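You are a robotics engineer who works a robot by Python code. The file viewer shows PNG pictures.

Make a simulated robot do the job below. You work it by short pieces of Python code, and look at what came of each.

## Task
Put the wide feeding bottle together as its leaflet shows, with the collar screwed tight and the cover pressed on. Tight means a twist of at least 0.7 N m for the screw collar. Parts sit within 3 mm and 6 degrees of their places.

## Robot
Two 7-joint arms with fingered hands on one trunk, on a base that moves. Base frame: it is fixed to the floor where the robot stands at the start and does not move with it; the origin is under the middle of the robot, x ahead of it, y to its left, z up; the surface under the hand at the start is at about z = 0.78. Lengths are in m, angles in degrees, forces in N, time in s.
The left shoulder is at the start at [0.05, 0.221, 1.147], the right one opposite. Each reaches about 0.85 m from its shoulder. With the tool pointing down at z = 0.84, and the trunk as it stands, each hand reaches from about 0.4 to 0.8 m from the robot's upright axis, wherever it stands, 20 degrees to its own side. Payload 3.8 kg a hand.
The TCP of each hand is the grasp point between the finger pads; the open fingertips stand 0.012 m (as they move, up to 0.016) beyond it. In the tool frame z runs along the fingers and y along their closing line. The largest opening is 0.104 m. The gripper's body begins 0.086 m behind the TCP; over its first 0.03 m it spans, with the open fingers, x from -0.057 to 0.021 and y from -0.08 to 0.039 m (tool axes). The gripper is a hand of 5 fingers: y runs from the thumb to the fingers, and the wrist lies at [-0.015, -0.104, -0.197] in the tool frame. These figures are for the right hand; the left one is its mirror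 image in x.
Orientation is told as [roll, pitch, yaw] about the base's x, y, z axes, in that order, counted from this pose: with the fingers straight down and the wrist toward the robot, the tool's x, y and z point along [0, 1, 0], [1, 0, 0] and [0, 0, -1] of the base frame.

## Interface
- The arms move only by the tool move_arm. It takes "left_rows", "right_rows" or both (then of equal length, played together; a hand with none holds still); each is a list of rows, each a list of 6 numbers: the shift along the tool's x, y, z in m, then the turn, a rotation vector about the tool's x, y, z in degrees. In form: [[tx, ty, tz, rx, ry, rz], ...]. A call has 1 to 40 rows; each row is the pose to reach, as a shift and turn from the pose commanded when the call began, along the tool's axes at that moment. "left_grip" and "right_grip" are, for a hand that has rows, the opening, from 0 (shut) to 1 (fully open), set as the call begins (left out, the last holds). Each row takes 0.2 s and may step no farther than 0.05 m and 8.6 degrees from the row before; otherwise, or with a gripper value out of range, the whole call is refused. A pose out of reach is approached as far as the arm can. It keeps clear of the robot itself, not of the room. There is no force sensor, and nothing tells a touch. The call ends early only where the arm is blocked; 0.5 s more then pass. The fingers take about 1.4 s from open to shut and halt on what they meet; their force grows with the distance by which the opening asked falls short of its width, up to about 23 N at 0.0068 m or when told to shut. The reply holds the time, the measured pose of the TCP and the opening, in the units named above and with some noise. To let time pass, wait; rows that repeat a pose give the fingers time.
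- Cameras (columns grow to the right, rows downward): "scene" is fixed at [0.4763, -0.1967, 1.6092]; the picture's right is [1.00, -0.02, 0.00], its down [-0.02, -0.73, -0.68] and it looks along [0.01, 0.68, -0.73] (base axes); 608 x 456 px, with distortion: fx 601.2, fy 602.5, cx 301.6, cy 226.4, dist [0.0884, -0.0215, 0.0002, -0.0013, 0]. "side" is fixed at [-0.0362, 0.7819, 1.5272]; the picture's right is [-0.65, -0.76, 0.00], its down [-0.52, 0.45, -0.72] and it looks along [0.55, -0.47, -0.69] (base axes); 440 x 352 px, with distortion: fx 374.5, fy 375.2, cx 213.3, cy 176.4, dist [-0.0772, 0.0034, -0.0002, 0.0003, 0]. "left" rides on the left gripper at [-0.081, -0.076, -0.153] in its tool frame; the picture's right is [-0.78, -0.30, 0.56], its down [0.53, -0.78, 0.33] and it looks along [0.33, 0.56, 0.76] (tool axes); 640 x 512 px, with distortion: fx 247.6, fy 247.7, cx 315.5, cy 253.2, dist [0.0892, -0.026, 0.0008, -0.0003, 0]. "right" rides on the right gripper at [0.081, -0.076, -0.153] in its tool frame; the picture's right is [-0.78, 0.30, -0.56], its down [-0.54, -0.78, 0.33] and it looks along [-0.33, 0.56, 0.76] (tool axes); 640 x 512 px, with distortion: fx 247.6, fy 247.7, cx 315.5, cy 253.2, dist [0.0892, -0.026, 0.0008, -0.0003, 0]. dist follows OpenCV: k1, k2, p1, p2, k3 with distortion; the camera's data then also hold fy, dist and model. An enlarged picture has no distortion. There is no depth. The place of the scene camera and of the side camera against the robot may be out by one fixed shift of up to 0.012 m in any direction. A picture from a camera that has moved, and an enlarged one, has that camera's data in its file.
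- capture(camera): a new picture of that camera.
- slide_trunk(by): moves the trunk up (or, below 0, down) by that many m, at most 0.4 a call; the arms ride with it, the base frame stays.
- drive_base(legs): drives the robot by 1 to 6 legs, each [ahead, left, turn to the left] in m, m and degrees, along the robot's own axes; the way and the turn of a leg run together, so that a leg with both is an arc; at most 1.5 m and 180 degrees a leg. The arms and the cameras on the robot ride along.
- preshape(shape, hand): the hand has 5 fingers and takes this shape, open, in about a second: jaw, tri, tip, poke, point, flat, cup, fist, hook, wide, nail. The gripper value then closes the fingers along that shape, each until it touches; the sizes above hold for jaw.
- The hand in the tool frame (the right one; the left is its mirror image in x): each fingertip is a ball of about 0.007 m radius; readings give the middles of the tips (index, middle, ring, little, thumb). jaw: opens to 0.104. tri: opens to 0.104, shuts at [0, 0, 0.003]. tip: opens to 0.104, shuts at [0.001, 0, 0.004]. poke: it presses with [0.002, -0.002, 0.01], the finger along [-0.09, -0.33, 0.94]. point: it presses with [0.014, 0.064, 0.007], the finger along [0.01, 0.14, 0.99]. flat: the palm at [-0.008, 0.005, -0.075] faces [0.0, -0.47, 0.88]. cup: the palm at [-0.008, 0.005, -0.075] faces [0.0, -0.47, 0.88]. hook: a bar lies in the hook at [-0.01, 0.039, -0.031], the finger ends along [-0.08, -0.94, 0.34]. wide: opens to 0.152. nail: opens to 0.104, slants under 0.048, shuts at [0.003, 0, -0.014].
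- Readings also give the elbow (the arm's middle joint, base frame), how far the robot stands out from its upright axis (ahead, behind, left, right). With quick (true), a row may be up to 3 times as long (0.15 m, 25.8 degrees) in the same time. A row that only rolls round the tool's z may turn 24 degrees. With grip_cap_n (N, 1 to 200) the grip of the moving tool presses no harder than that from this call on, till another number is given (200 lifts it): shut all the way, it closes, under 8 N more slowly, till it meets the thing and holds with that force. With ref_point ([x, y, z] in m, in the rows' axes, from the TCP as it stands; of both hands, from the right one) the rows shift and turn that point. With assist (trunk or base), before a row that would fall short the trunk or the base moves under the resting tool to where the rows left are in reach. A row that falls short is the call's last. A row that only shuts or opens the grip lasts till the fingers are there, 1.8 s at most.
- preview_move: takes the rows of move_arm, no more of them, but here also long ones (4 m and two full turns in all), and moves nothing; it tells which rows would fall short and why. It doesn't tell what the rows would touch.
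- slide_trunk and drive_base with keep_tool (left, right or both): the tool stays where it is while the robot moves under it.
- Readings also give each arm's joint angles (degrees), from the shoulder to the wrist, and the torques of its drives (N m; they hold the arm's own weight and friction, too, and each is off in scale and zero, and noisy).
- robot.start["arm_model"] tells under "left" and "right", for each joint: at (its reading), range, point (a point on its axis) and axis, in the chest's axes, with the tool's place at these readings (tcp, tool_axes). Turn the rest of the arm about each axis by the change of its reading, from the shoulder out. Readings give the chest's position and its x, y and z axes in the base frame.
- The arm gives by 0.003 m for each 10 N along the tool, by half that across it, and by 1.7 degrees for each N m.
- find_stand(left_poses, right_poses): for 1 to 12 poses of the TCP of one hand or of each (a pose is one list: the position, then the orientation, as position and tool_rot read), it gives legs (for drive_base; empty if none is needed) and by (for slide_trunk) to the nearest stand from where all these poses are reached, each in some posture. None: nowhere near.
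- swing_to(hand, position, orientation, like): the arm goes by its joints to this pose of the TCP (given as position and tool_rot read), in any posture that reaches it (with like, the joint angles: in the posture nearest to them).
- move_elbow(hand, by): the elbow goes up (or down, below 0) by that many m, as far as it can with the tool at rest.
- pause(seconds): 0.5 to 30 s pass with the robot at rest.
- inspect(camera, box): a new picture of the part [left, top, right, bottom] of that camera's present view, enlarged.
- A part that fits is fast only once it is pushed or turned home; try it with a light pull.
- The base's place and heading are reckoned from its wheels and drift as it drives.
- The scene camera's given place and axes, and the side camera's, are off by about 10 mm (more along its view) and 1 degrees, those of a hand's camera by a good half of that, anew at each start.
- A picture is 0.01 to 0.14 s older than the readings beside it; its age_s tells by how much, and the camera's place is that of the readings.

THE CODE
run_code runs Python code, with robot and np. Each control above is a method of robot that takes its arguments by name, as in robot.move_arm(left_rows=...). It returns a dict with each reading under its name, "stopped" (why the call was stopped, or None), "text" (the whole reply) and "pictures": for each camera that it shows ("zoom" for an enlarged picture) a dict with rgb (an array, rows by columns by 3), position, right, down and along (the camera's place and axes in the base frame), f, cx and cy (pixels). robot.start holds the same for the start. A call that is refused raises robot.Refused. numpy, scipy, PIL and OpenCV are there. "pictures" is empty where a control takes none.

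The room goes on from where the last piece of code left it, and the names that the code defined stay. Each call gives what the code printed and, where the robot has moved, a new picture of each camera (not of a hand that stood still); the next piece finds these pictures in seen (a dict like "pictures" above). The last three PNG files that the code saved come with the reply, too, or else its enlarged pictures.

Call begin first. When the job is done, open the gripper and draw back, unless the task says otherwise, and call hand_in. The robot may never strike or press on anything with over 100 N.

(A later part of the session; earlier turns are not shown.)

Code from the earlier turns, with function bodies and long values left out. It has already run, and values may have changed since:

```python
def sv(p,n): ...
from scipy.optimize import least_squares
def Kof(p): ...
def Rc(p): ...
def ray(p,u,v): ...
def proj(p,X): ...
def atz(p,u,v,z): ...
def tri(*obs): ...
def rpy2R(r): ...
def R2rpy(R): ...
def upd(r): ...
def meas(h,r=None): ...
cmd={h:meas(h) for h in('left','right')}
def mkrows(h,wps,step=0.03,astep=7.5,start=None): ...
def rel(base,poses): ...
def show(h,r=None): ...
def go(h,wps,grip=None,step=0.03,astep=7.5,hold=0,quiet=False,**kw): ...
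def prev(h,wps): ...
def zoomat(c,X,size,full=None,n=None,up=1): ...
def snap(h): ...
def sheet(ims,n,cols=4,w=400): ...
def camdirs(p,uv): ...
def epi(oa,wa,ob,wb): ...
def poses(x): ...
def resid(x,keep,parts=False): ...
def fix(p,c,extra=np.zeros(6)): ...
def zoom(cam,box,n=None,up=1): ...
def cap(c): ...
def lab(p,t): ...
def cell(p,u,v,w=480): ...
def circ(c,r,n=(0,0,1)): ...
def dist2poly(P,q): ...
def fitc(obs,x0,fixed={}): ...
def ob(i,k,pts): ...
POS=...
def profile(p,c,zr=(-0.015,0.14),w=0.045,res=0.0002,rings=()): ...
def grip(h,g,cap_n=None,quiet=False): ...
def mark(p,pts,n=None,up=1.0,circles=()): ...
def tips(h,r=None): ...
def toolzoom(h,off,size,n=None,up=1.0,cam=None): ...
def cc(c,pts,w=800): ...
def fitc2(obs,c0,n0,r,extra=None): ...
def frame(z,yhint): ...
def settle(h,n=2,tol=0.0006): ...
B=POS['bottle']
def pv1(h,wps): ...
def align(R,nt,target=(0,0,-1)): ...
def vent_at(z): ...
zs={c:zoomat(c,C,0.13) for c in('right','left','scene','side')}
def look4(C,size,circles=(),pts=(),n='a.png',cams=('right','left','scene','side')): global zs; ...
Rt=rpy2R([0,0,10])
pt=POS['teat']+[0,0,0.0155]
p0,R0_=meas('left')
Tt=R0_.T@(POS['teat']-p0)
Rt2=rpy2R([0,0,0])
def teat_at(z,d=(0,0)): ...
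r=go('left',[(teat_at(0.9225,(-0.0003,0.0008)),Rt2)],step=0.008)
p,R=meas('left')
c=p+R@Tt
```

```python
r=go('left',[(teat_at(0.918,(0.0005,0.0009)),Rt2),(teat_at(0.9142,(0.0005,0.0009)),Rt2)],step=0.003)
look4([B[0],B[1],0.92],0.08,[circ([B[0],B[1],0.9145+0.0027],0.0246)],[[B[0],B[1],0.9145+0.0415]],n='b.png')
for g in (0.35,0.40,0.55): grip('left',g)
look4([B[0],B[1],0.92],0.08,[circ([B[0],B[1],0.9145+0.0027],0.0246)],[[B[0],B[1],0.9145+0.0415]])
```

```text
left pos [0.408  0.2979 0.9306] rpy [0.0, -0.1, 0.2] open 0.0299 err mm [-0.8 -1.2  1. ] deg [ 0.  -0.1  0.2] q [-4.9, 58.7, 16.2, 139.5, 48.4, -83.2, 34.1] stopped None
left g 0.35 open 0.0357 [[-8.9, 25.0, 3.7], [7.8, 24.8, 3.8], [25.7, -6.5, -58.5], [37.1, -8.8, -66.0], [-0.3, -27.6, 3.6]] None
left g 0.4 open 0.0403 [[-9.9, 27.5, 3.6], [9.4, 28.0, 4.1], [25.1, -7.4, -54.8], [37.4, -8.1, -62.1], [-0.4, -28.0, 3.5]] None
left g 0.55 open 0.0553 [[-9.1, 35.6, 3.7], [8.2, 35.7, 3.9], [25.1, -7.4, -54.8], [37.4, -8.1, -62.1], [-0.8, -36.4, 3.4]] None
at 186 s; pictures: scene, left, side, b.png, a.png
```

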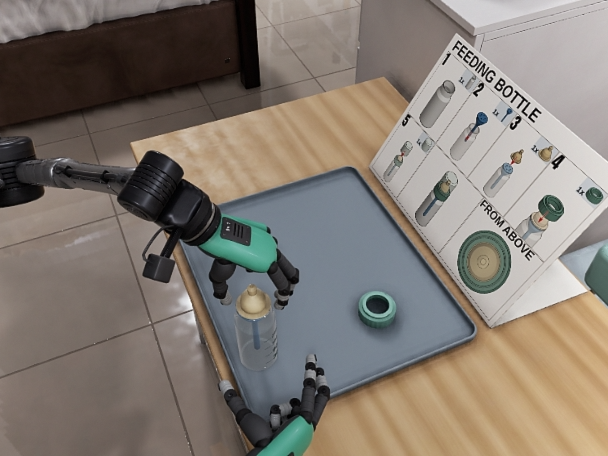

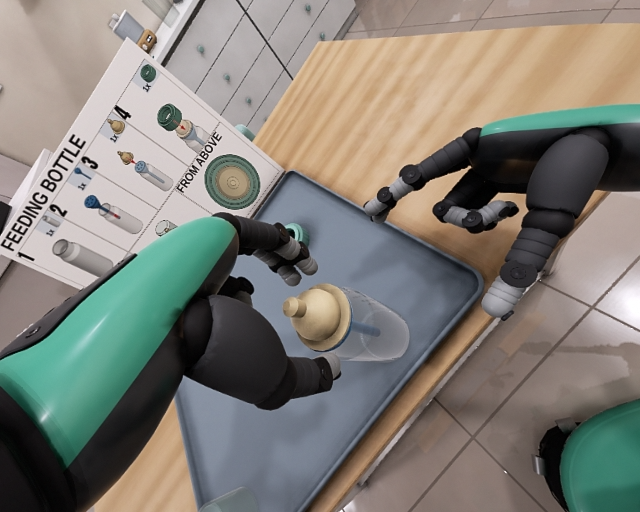

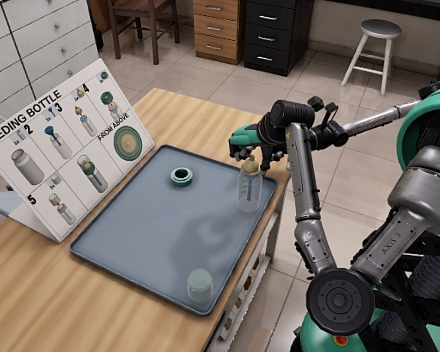

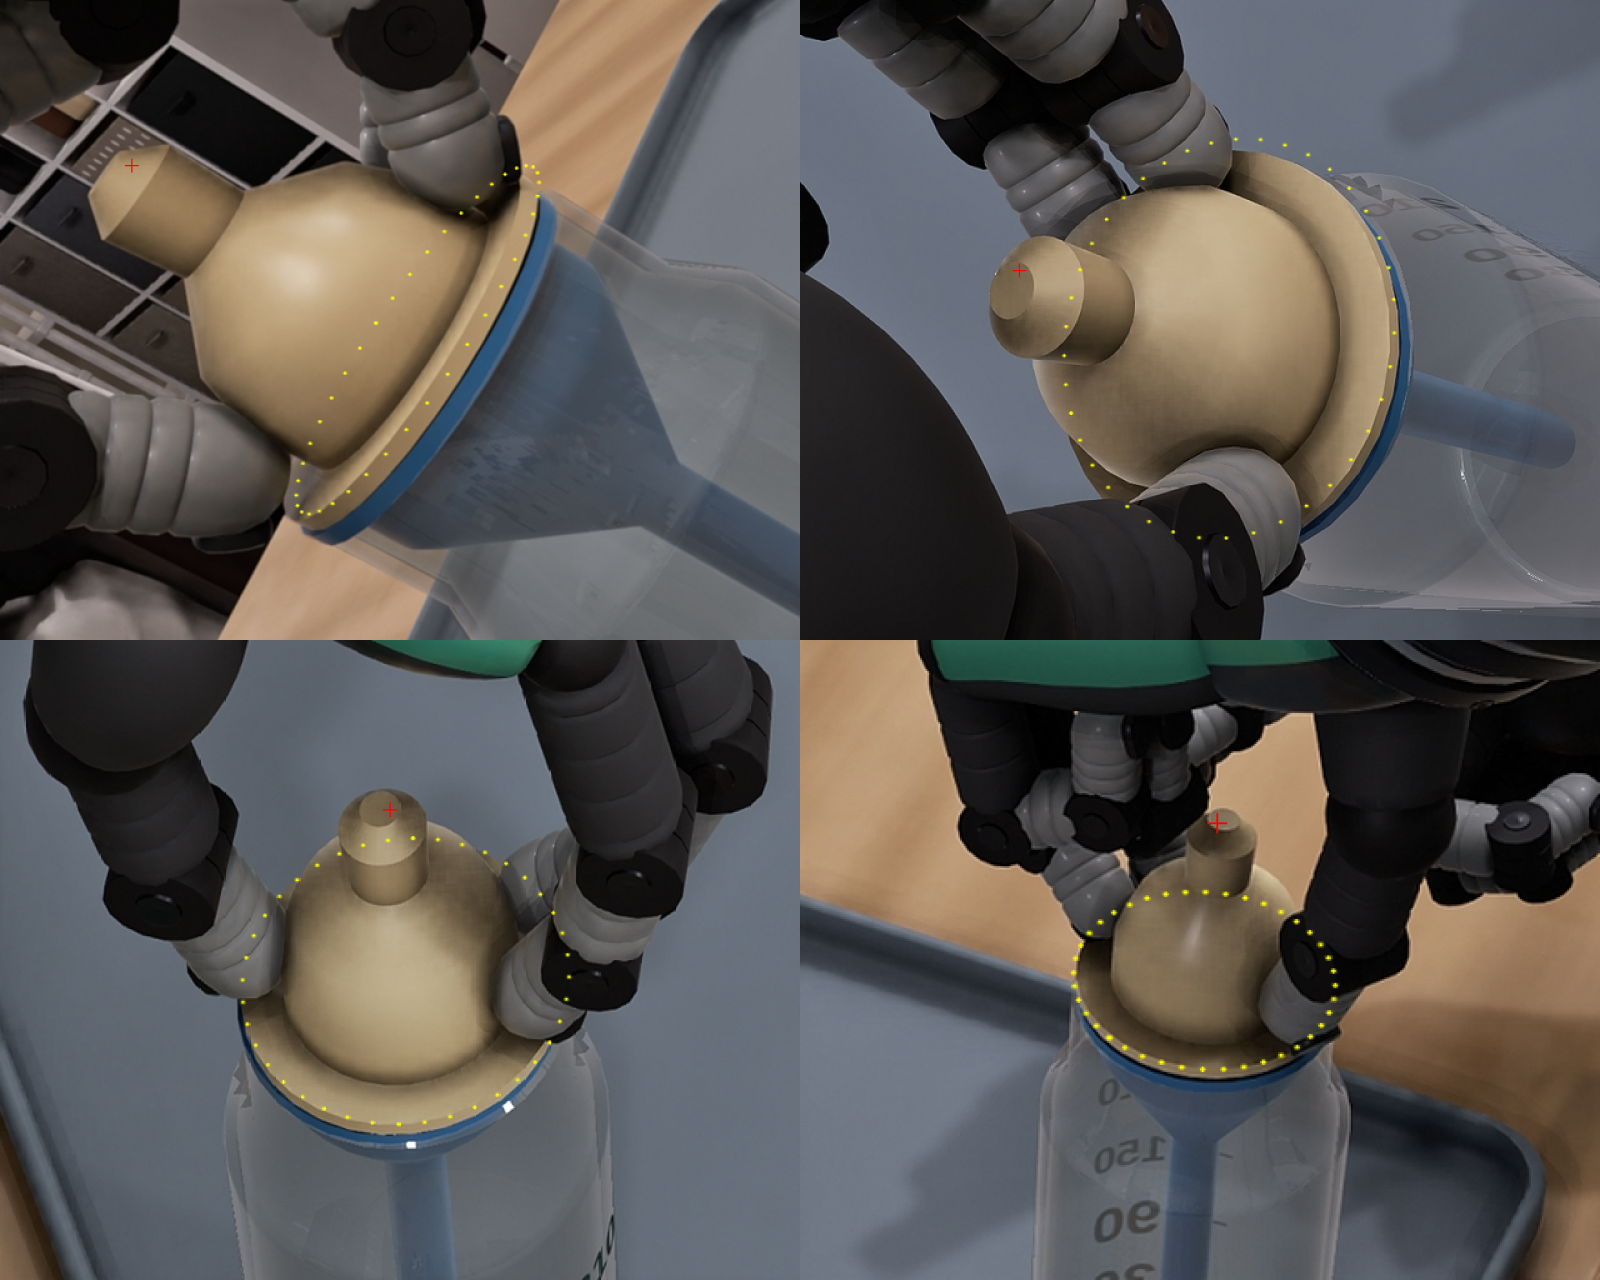

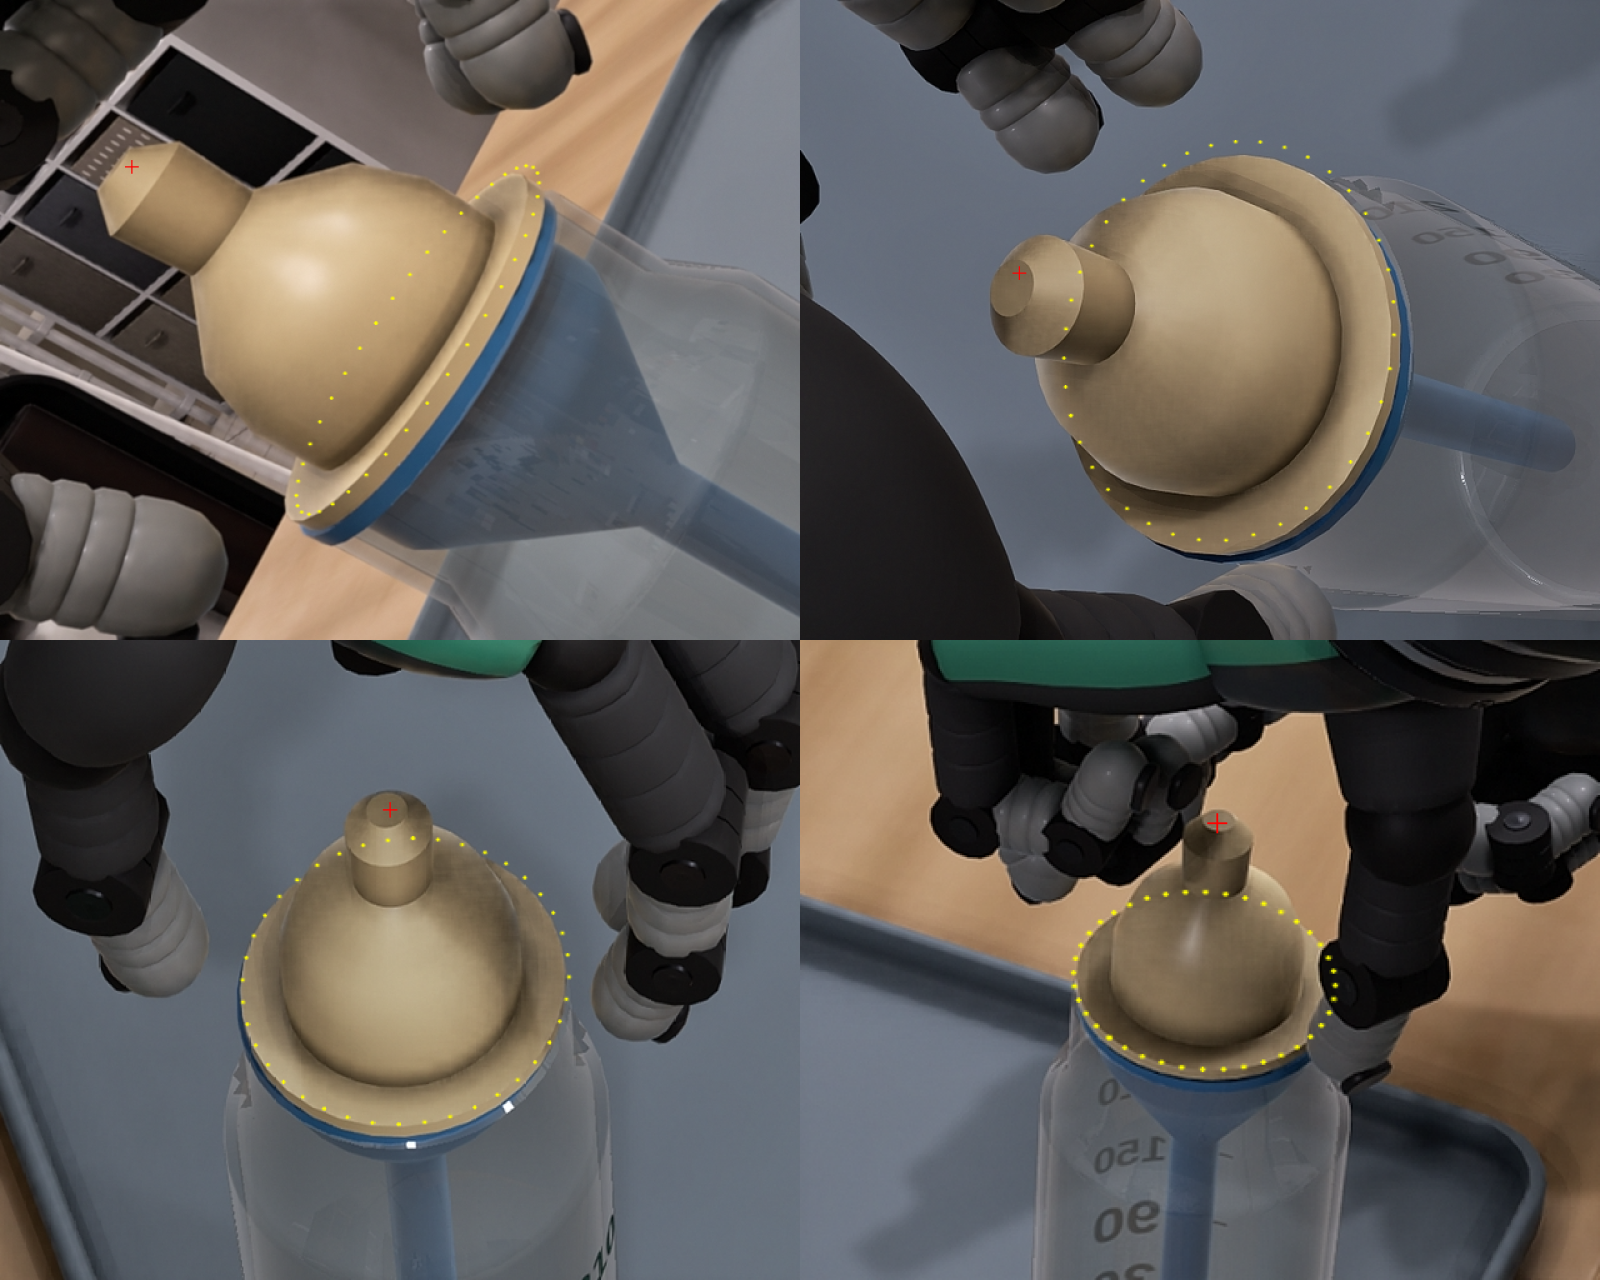

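```python
p,R=cmd['left']
r=go('left',[(p+[0,0,0.06],R)],step=0.02)
Rk=rpy2R([0,0,0]); pk=POS['collar']+[0,0,0.016]
print(pv1('left',[([0.55,0.37,0.99],Rk),(pk+[0,0,0.06],Rk),(pk,Rk)]))
r=go('left',[([0.56,0.37,0.99],Rk),(pk+[0,0,0.05],Rk)],grip=0.75); print(r['left_elbow'])
K=POS['collar']
look4(K+[0,0,0.03],0.13,[circ(K+[0,0,0.019],0.030),circ(K+[0,0,0.024],0.0189)],cams=('left','scene'))
```

```text
left pos [0.4087 0.2991 0.9902] rpy [0.0, -0.1, 0.2] open 0.0554 err mm [-0.1  0.   0.6] deg [ 0.  -0.1  0.2] q [5.7, 64.0, 17.4, 139.2, 58.5, -90.1, 36.6] stopped None
every row is in reach
left pos [0.5967 0.372  0.8512] rpy [0.0, -0.1, 0.1] open 0.0785 err mm [-1.3 -1.3  1.2] deg [ 0.  -0.1  0.1] q [38.2, 50.3, -22.5, 88.7, 46.5, -65.6, 14.6] stopped None
[0.17, 0.4378, 0.9996]
at 194 s; pictures: scene, left, side, a.png
```

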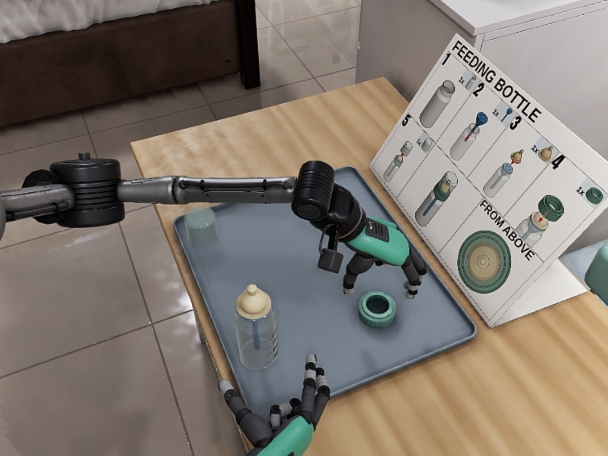

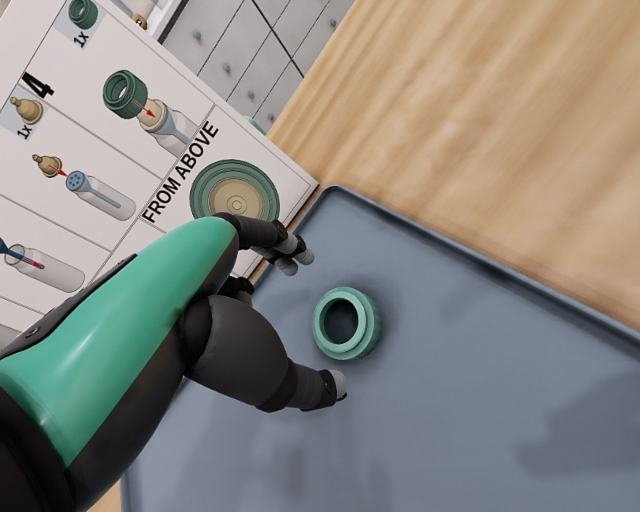

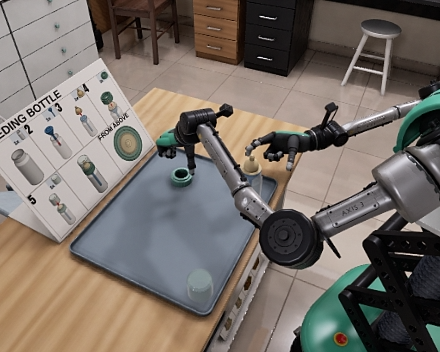

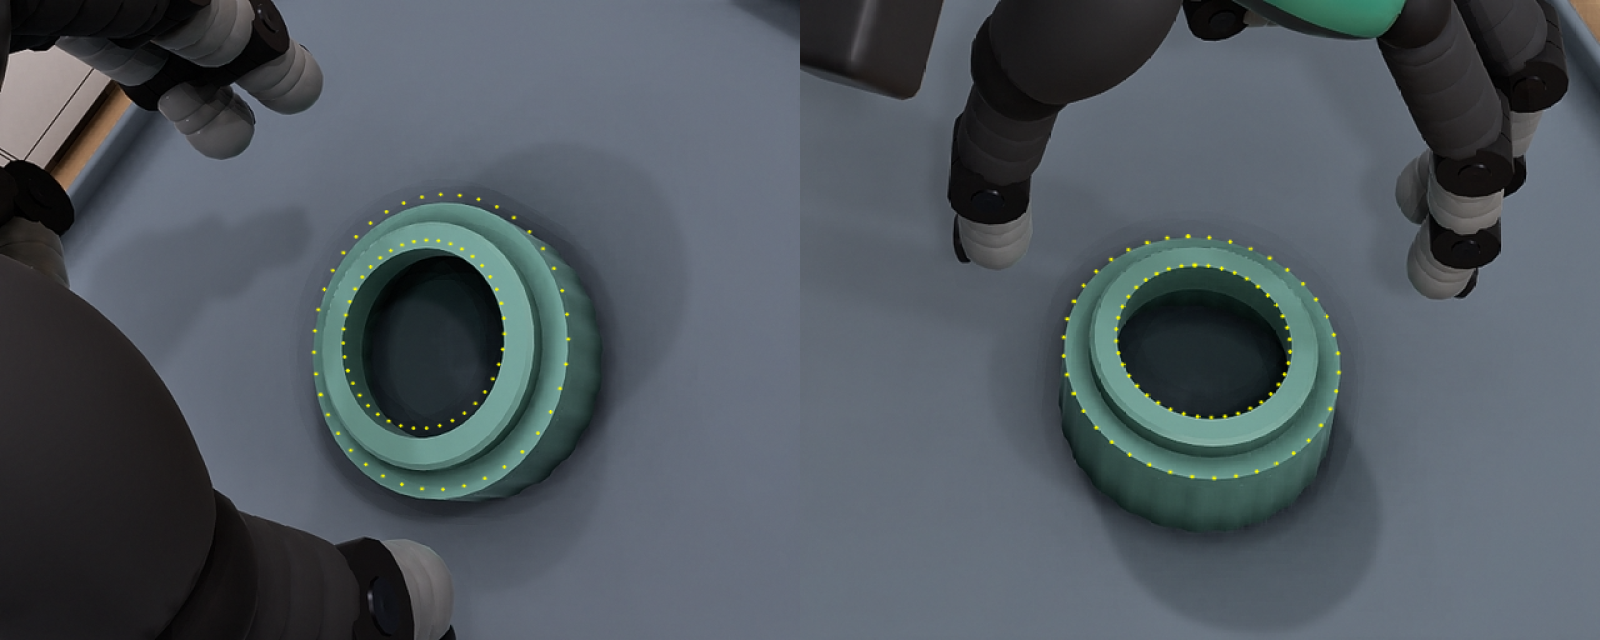

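```python
r=go('left',[(pk+[0,0.001,-0.0005],Rk)],step=0.012)
grip('left',0.63)
r=grip('left',0,cap_n=10); r=upd(robot.pause(seconds=0.7)); print(r['left_opening'],r['left_fingertips']);show('left')
look4(K+[0,0,0.015],0.10,[circ(K+[0,0,0.019],0.030),circ(K+[0,0,0.024],0.0189)],cams=('left','scene'),n='b.png')
p0,R0_=meas('left'); Kt=R0_.T@(K-p0); print(Kt)
r=go('left',[(pk+[0,0.001,0.04],Rk)],step=0.008)
p,R=meas('left'); c=p+R@Kt; print(r['left_opening'])
look4(c+[0,0,0.015],0.10,[circ(c+[0,0,0.019],0.030),circ(c+[0,0,0.024],0.0189)],cams=('left','scene'))
```

```text
left pos [0.5975 0.372  0.8004] rpy [0.0, -0.1, 0.2] open 0.0785 err mm [-0.5 -2.3  0.9] deg [ 0.  -0.1  0.2] q [35.1, 47.9, -23.8, 84.4, 44.2, -59.3, 13.5] stopped None
left g 0.63 open 0.067 [[-9.3, 40.7, 3.7], [8.9, 39.9, 4.2], [25.1, -7.4, -54.8], [37.4, -8.1, -62.1], [-0.1, -41.5, 2.9]] None
left g 0 open 0.0528 [[-8.9, 32.0, 4.2], [9.4, 32.6, 4.1], [25.3, -6.5, -56.9], [36.1, -8.0, -62.7], [0.0, -35.5, 3.8]] None
0.0512 [[-0.0089, 0.032, 0.0042], [0.009, 0.0319, 0.0038], [0.0253, -0.0058, -0.0641], [0.0373, -0.0053, -0.0689], [0.0, -0.0355, 0.0038]]
left pos [0.5975 0.3722 0.8007] rpy [0.0, -0.1, 0.2] open 0.0512 err mm [-0.5 -2.1  1.2] deg [ 0.  -0.1  0.2] q [35.1, 47.9, -23.8, 84.5, 44.2, -59.3, 13.5] stopped None
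[0.0011 0.0005 0.0167]
left pos [0.5969 0.3726 0.8416] rpy [0.0, -0.1, 0.2] open 0.0508 err mm [-1.1 -1.7  1.6] deg [ 0.  -0.1  0.2] q [37.3, 49.7, -22.4, 88.0, 45.9, -64.5, 14.3] stopped None
0.0508
at 207 s; pictures: scene, left, side, b.png, a.png
```

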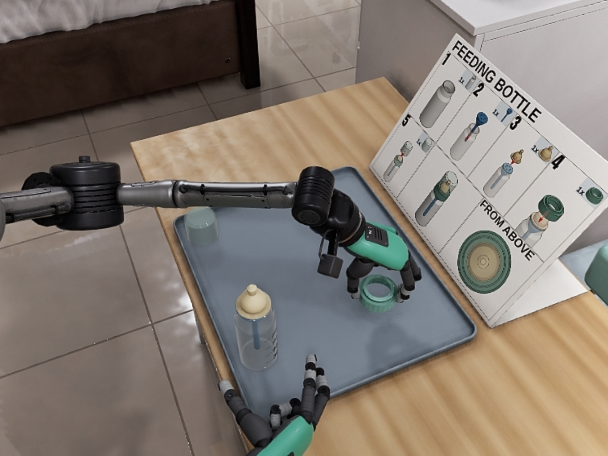

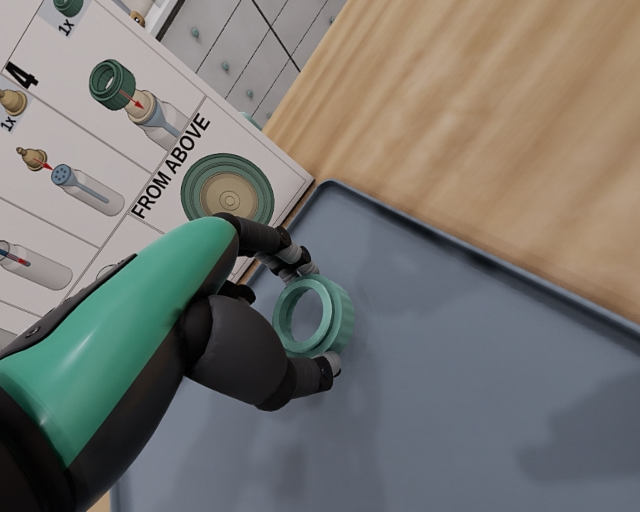

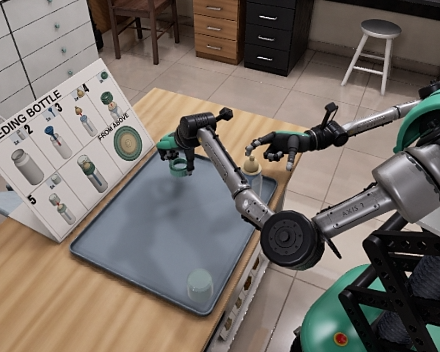

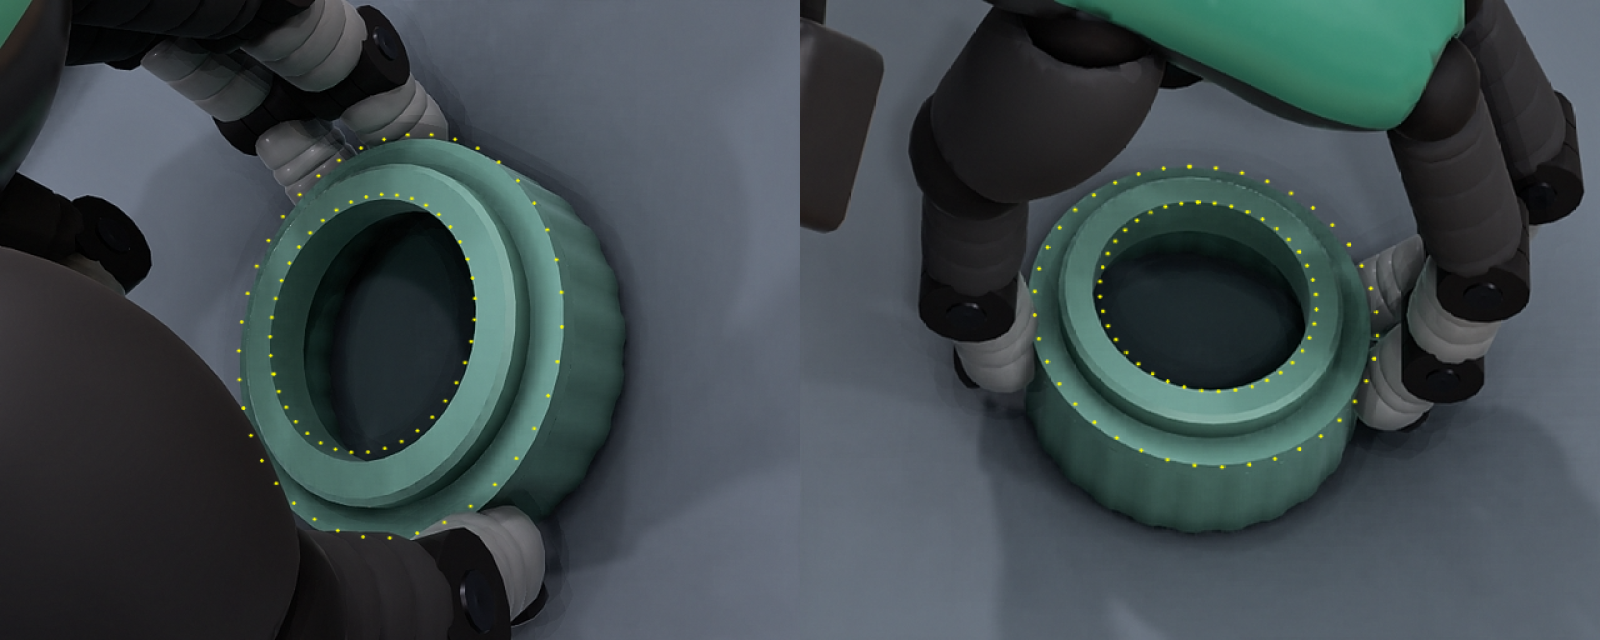

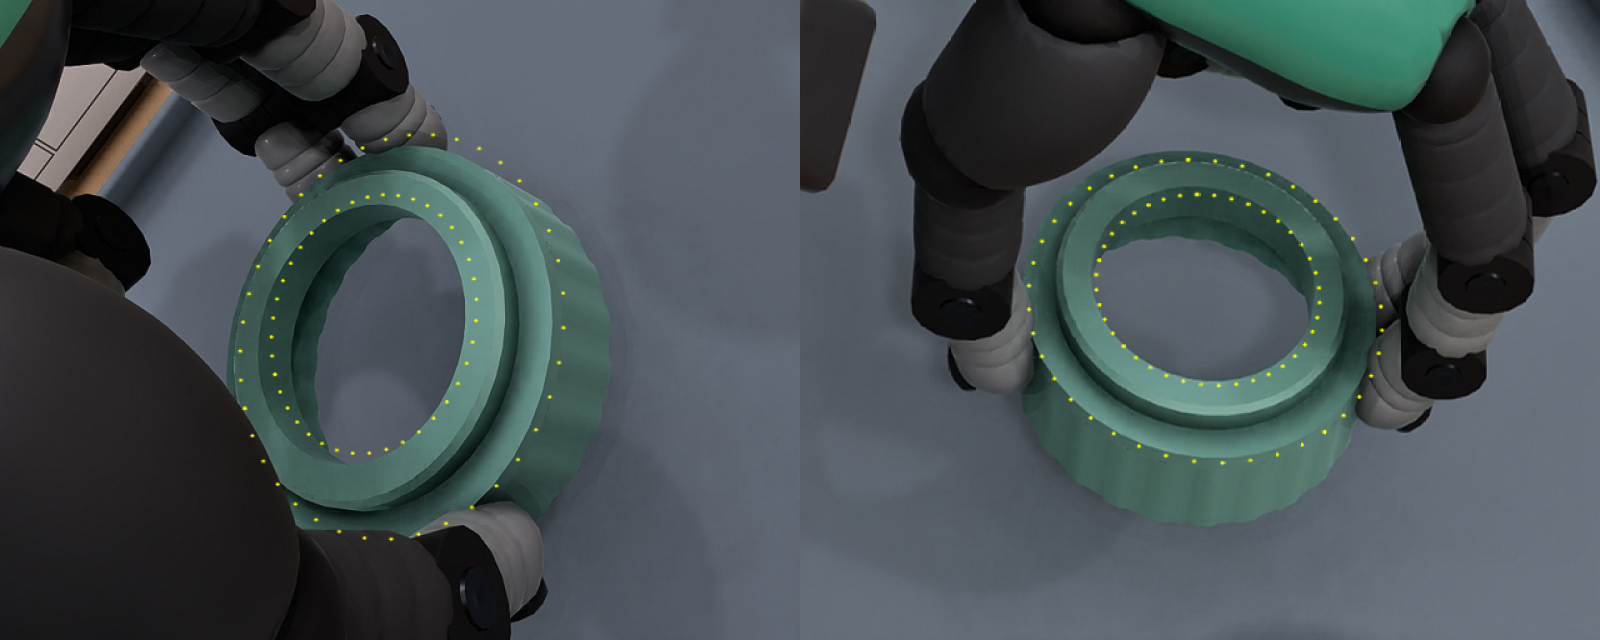

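```python
def collar_at(z,R,d=(0,0)): return np.array([B[0]+d[0],B[1]+d[1],z])-R@Kt
r=go('left',[([0.57,0.37,1.0],Rk),(collar_at(0.972,Rk),Rk)],step=0.025)
p,R=meas('left'); c=p+R@Kt; print(c,r['left_opening'])
look4(c+[0,0,0.012],0.09)
```

```text
left pos [0.4088 0.296  0.9901] rpy [0.0, -0.1, 0.2] open 0.05 err mm [ 0.6 -0.7  1.4] deg [ 0.  -0.1  0.2] q [4.4, 65.8, 17.5, 139.5, 59.0, -88.5, 38.0] stopped None
[0.4093 0.2971 0.9734] 0.05
at 216 s; pictures: scene, left, side, a.png
```

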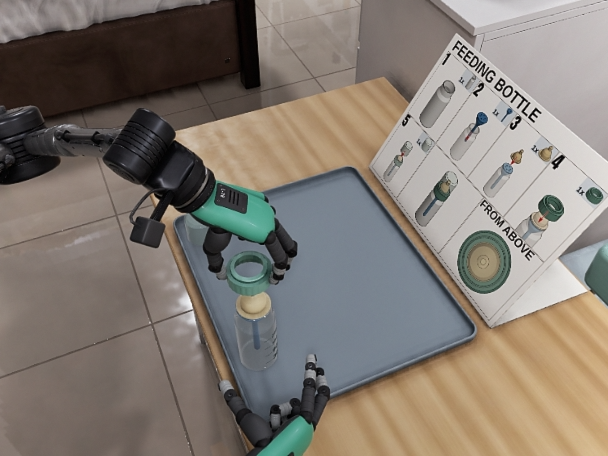

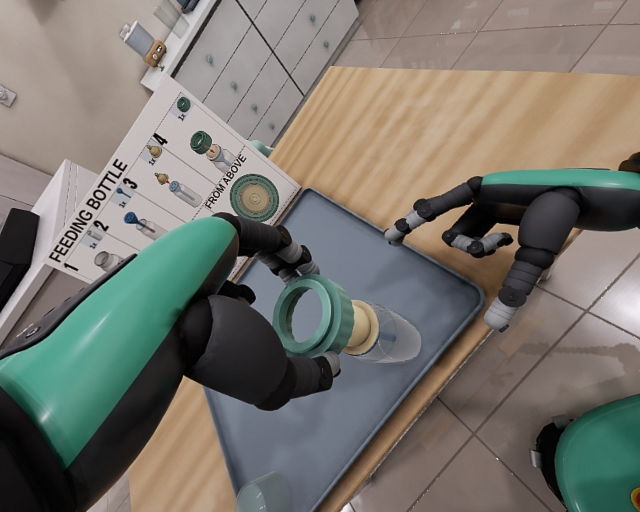

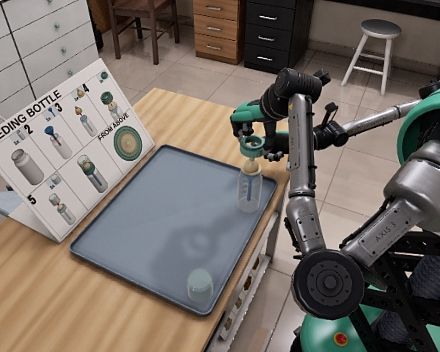

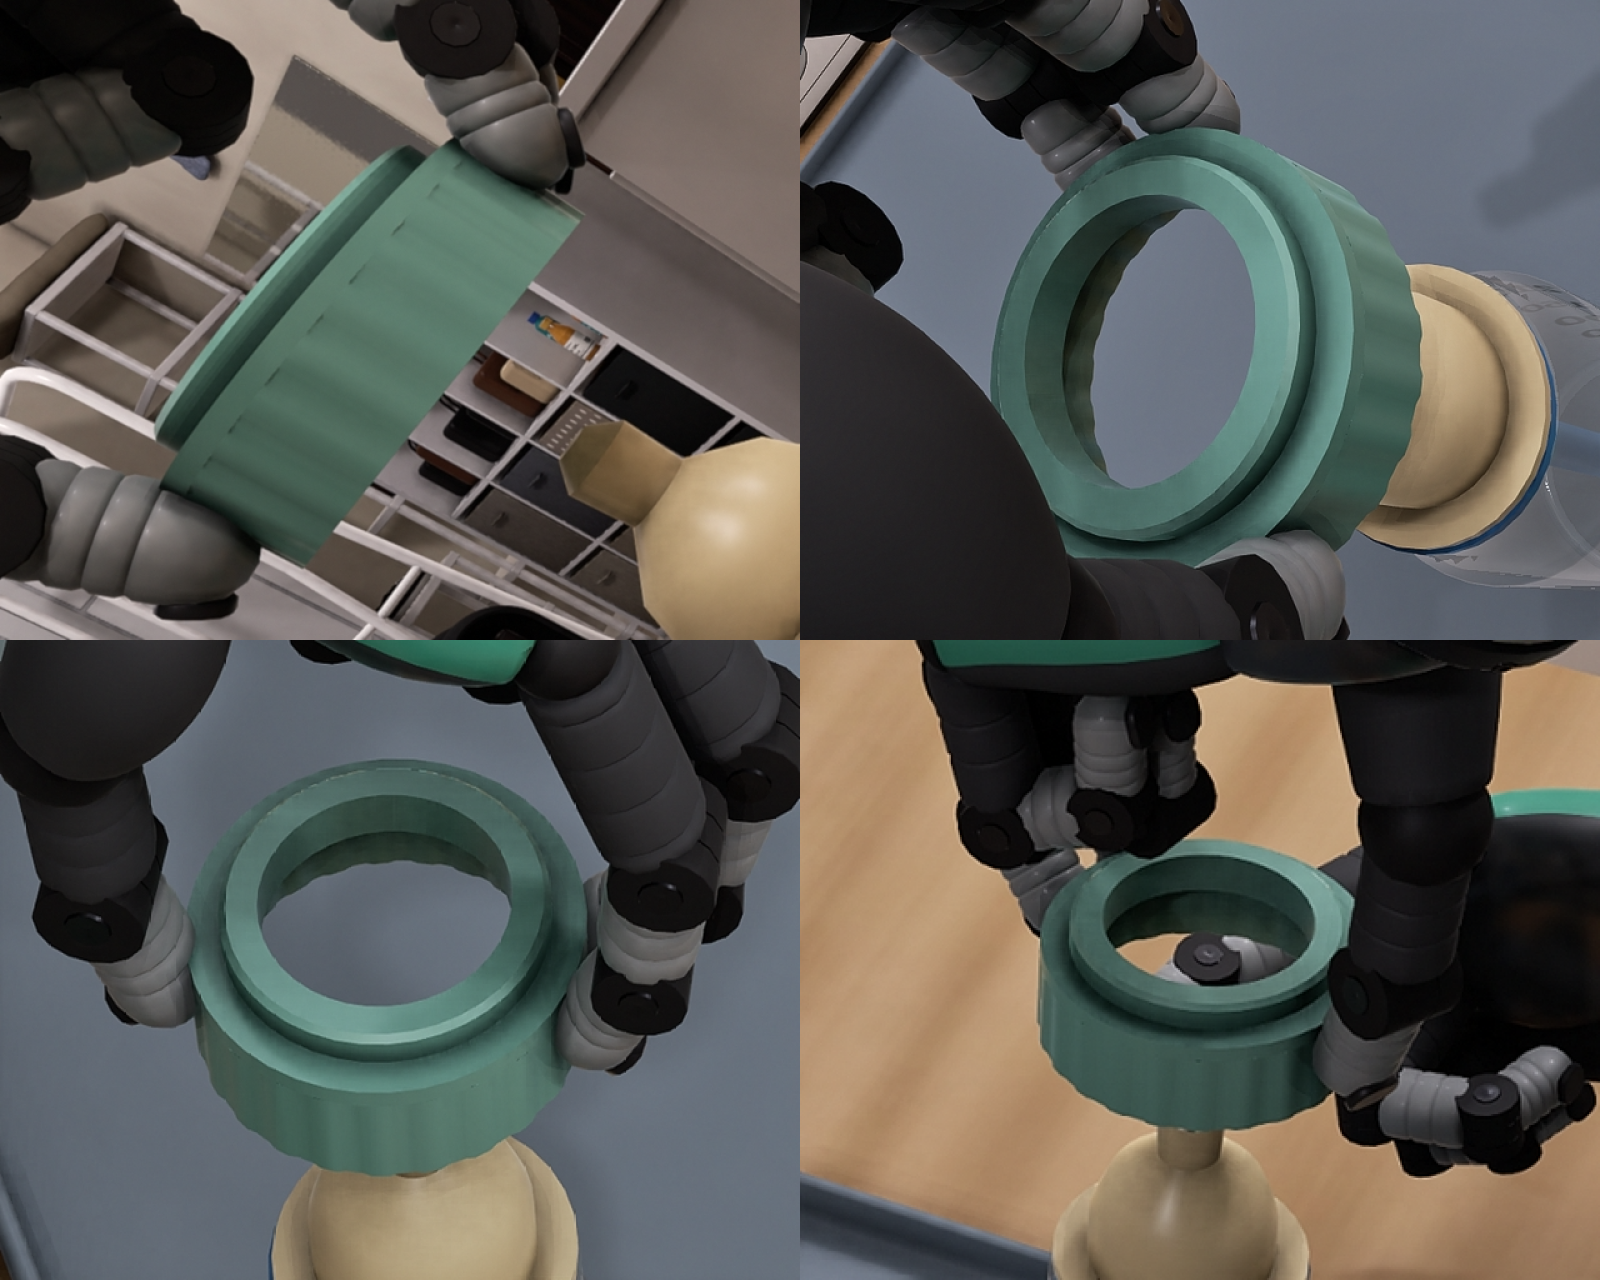

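```python
def fitup(obs,c0,n0=(0,0,1)):
    def un(y): n=np.array([n0[0]+y[3],n0[1]+y[4],1.]); return y[:3],n/np.linalg.norm(n)
    def f(y):
        c,n=un(y); out=[]
        for p,pts,h,rr in obs:
            s=np.linalg.norm(c-p['position'])/p['f']*1000
            if rr==0: out+=list((proj(p,c+n*h)[0]-np.array(pts[0]))*s)
            else:
                P=proj(p,circ(c+n*h,rr,n)); out+=[dist2poly(P,np.array(q,float))*s for q in pts]
        return out
    s=least_squares(f,np.r_[c0,0,0],x_scale=[.001]*3+[.02]*2,loss='soft_l1',f_scale=0.5)
    return (*un(s.x),np.round(s.fun,1))
O=lambda c,pts,h,r:(zs[c],cc(c,pts),h,r)
oL=[O('left',[(1160,194),(1025,355),(1125,489),(1255,310)],.024,.0189),O('left',[(1190,127),(991,380),(1353,310)],.019,.030),O('left',[(1422,350)],0,.0302)]
oS=[O('scene',[(385,795),(258,905),(510,897),(385,1006)],.024,.0189),O('scene',[(385,759),(190,935),(385,1092)],.019,.030),O('scene',[(390,1175)],0,.0302),
    O('side',[(1205,855),(1103,918),(1314,923),(1207,986)],.024,.0189),O('side',[(1040,940),(1190,1037)],.019,.030),O('side',[(1185,1131)],0,.0302)]
oR=[O('right',[(583,215),(307,567),(450,385)],0,.0302)]
for o in (oL,oS,oL+oS+oR):
    ck,nk,e=fitup(o,c); print(ck,np.degrees(nk),e)
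ck,nk,e=fitup(oL+oS,c)
p,R=meas('left'); Kt=R.T@(ck-p); Kn=R.T@nk; print(Kt,Kn)
```

```text
[0.4077 0.2999 0.974 ] [-0.6441  0.0048 57.2922] [-0.2 -0.  -0.1 -0.   0.1  0.1 -0.   0.1]
[0.4068 0.2984 0.9744] [ 1.2048 -0.1689 57.2829] [ 0.1 -0.1  0.5 -0.1  0.2  0.6  0.1  0.3  0.   0.1  0.1 -0.2  0.   1.6 -0.2]
[0.4068 0.299  0.9748] [ 0.6322 -0.4563 57.2905] [ 0.2 -0.3 -0.4  0.6  0.3 -0.1  0.7  0.8  0.8  0.1  0.1 -0.7  0.9  0.8 -0.5 -0.4  0.1  0.2 -0.  -0.2  0.2  1.7 -0.2 -0.3 -0.1  0.1]
[ 0.0031 -0.0021  0.0154] [-0.0117  0.0218 -0.9997]
at 216 s; pictures: none, as the robot has not moved
```

```python
bias=meas('left')[0]-cmd['left'][0]; print(bias)
Rk2=rpy2R([0,-0.4,0])
r=go('left',[(collar_at(0.968,Rk2)-bias*0.7,Rk2)],step=0.01)
r=go('left',[(collar_at(0.923,Rk2)-bias*0.7,Rk2)],step=0.006)
p,R=meas('left'); c=p+R@Kt; print(c,r['left_opening'])
Bc=lambda z:np.array([B[0],B[1],z])
look4(Bc(0.93),0.09,[circ(Bc(0.923+0.024),0.0189),circ(Bc(0.923),0.0302)],[Bc(0.956)])
```

```text
[ 0.0006 -0.0007  0.0014]
left pos [0.4109 0.2945 0.9832] rpy [0.0, -0.6, 0.0] open 0.0504 err mm [ 0.6 -0.7  0.8] deg [ 0.  -0.2  0. ] q [3.5, 65.3, 16.9, 139.6, 57.4, -87.4, 38.0] stopped None
left pos [0.4109 0.2936 0.9368] rpy [0.0, -0.5, 0.0] open 0.0504 err mm [ 0.6 -1.6 -0.6] deg [ 0.  -0.1  0. ] q [-4.2, 61.0, 15.8, 139.8, 49.5, -82.5, 36.1] stopped None
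[0.4089 0.2967 0.9214] 0.0504
at 225 s; pictures: scene, left, side, a.png
```

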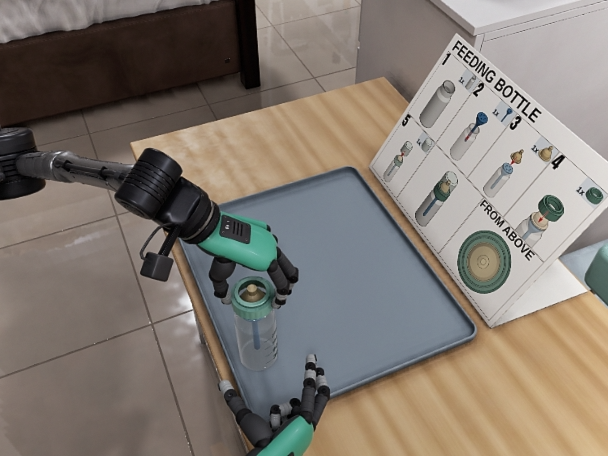

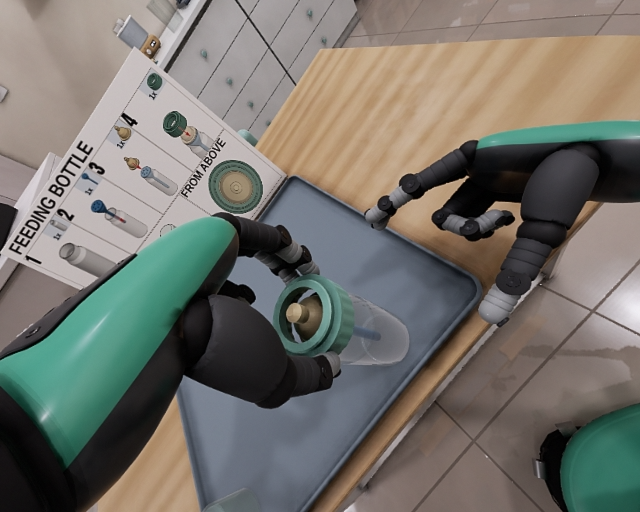

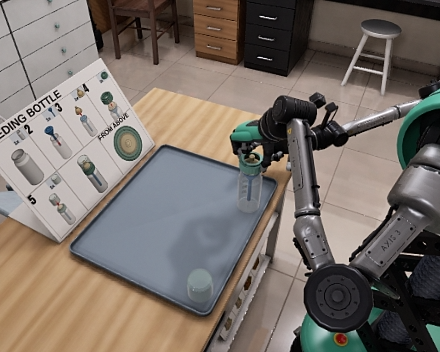

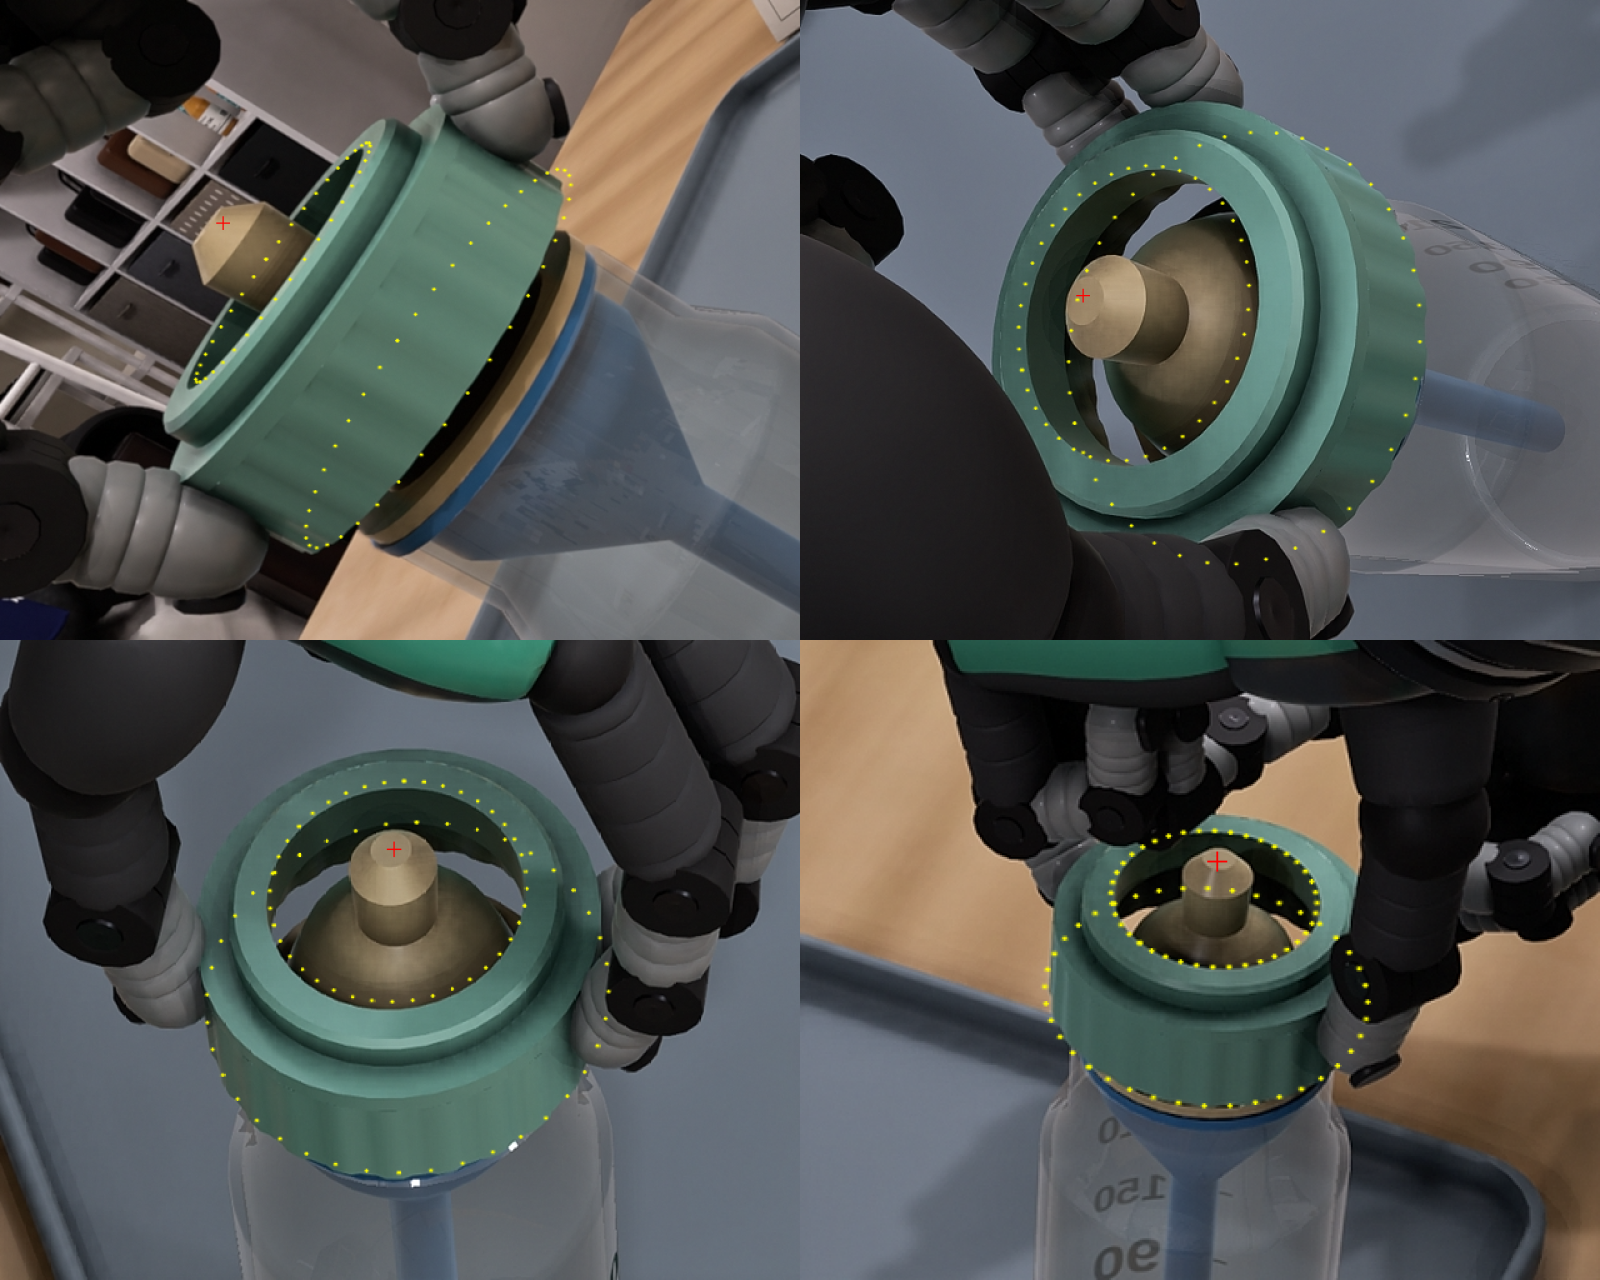

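```python
def nudge(h,d,step=0.003,**k):
    p,R=cmd[h]; return go(h,(p+np.array(d),R),step=step,**k)
ims=[]
r=nudge('left',[0,0.0009,-0.002])
for dz in (-0.005,-0.004,-0.003):
    r=nudge('left',[0,0,dz],step=0.002); p,R=meas('left'); print(p+R@Kt,r['left_joint torques'],r['left_fingertips'][0],r['left_fingertips'][4])
    ims+=[mark(zoomat(c,Bc(0.92),0.09),[Bc(0.956)],circles=[circ(p+R@Kt,0.0302)]) for c in('right','scene')]
sheet(ims,'a.png',2,700)
```

```text
left pos [0.4115 0.2965 0.9362] rpy [0.0, -0.6, 0.0] open 0.0498 err mm [1.2 0.4 0.8] deg [ 0.  -0.2  0. ] q [-4.8, 60.7, 16.0, 139.7, 49.1, -82.2, 35.8] stopped None
left pos [0.4105 0.2958 0.931 ] rpy [0.0, -0.6, 0.1] open 0.0498 err mm [ 0.2 -0.3  0.6] deg [ 0.  -0.2  0.1] q [-5.3, 60.5, 15.5, 139.5, 48.4, -81.6, 35.8] stopped None
[0.4085 0.2989 0.9156] [5.25, 6.75, 6.52, 2.37, -0.39, 0.66, -0.01] [-0.0082, 0.0314, 0.0035] [-0.0004, -0.0349, 0.0029]
left pos [0.4102 0.2957 0.9262] rpy [0.0, -0.5, 0.1] open 0.0499 err mm [-0.1 -0.4 -0.2] deg [ 0.  -0.1  0.1] q [-6.2, 60.0, 15.6, 139.6, 47.6, -81.1, 35.5] stopped None
[0.4082 0.2988 0.9108] [5.3, 6.83, 6.58, 2.82, -0.52, 0.69, -0.01] [-0.009, 0.0301, 0.0042] [-0.0004, -0.0349, 0.0029]
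left pos [0.4097 0.2963 0.9237] rpy [0.0, -0.6, 0.1] open 0.0499 err mm [-0.6  0.2  0.3] deg [ 0.  -0.2  0.1] q [-6.4, 59.8, 15.4, 139.4, 47.2, -80.7, 35.4] stopped None
[0.4077 0.2994 0.9083] [5.57, 6.75, 6.17, 2.31, -0.53, 0.68, 0.0] [-0.009, 0.0301, 0.0042] [-0.0004, -0.0349, 0.0029]
at 235 s; pictures: scene, left, side, a.png
```

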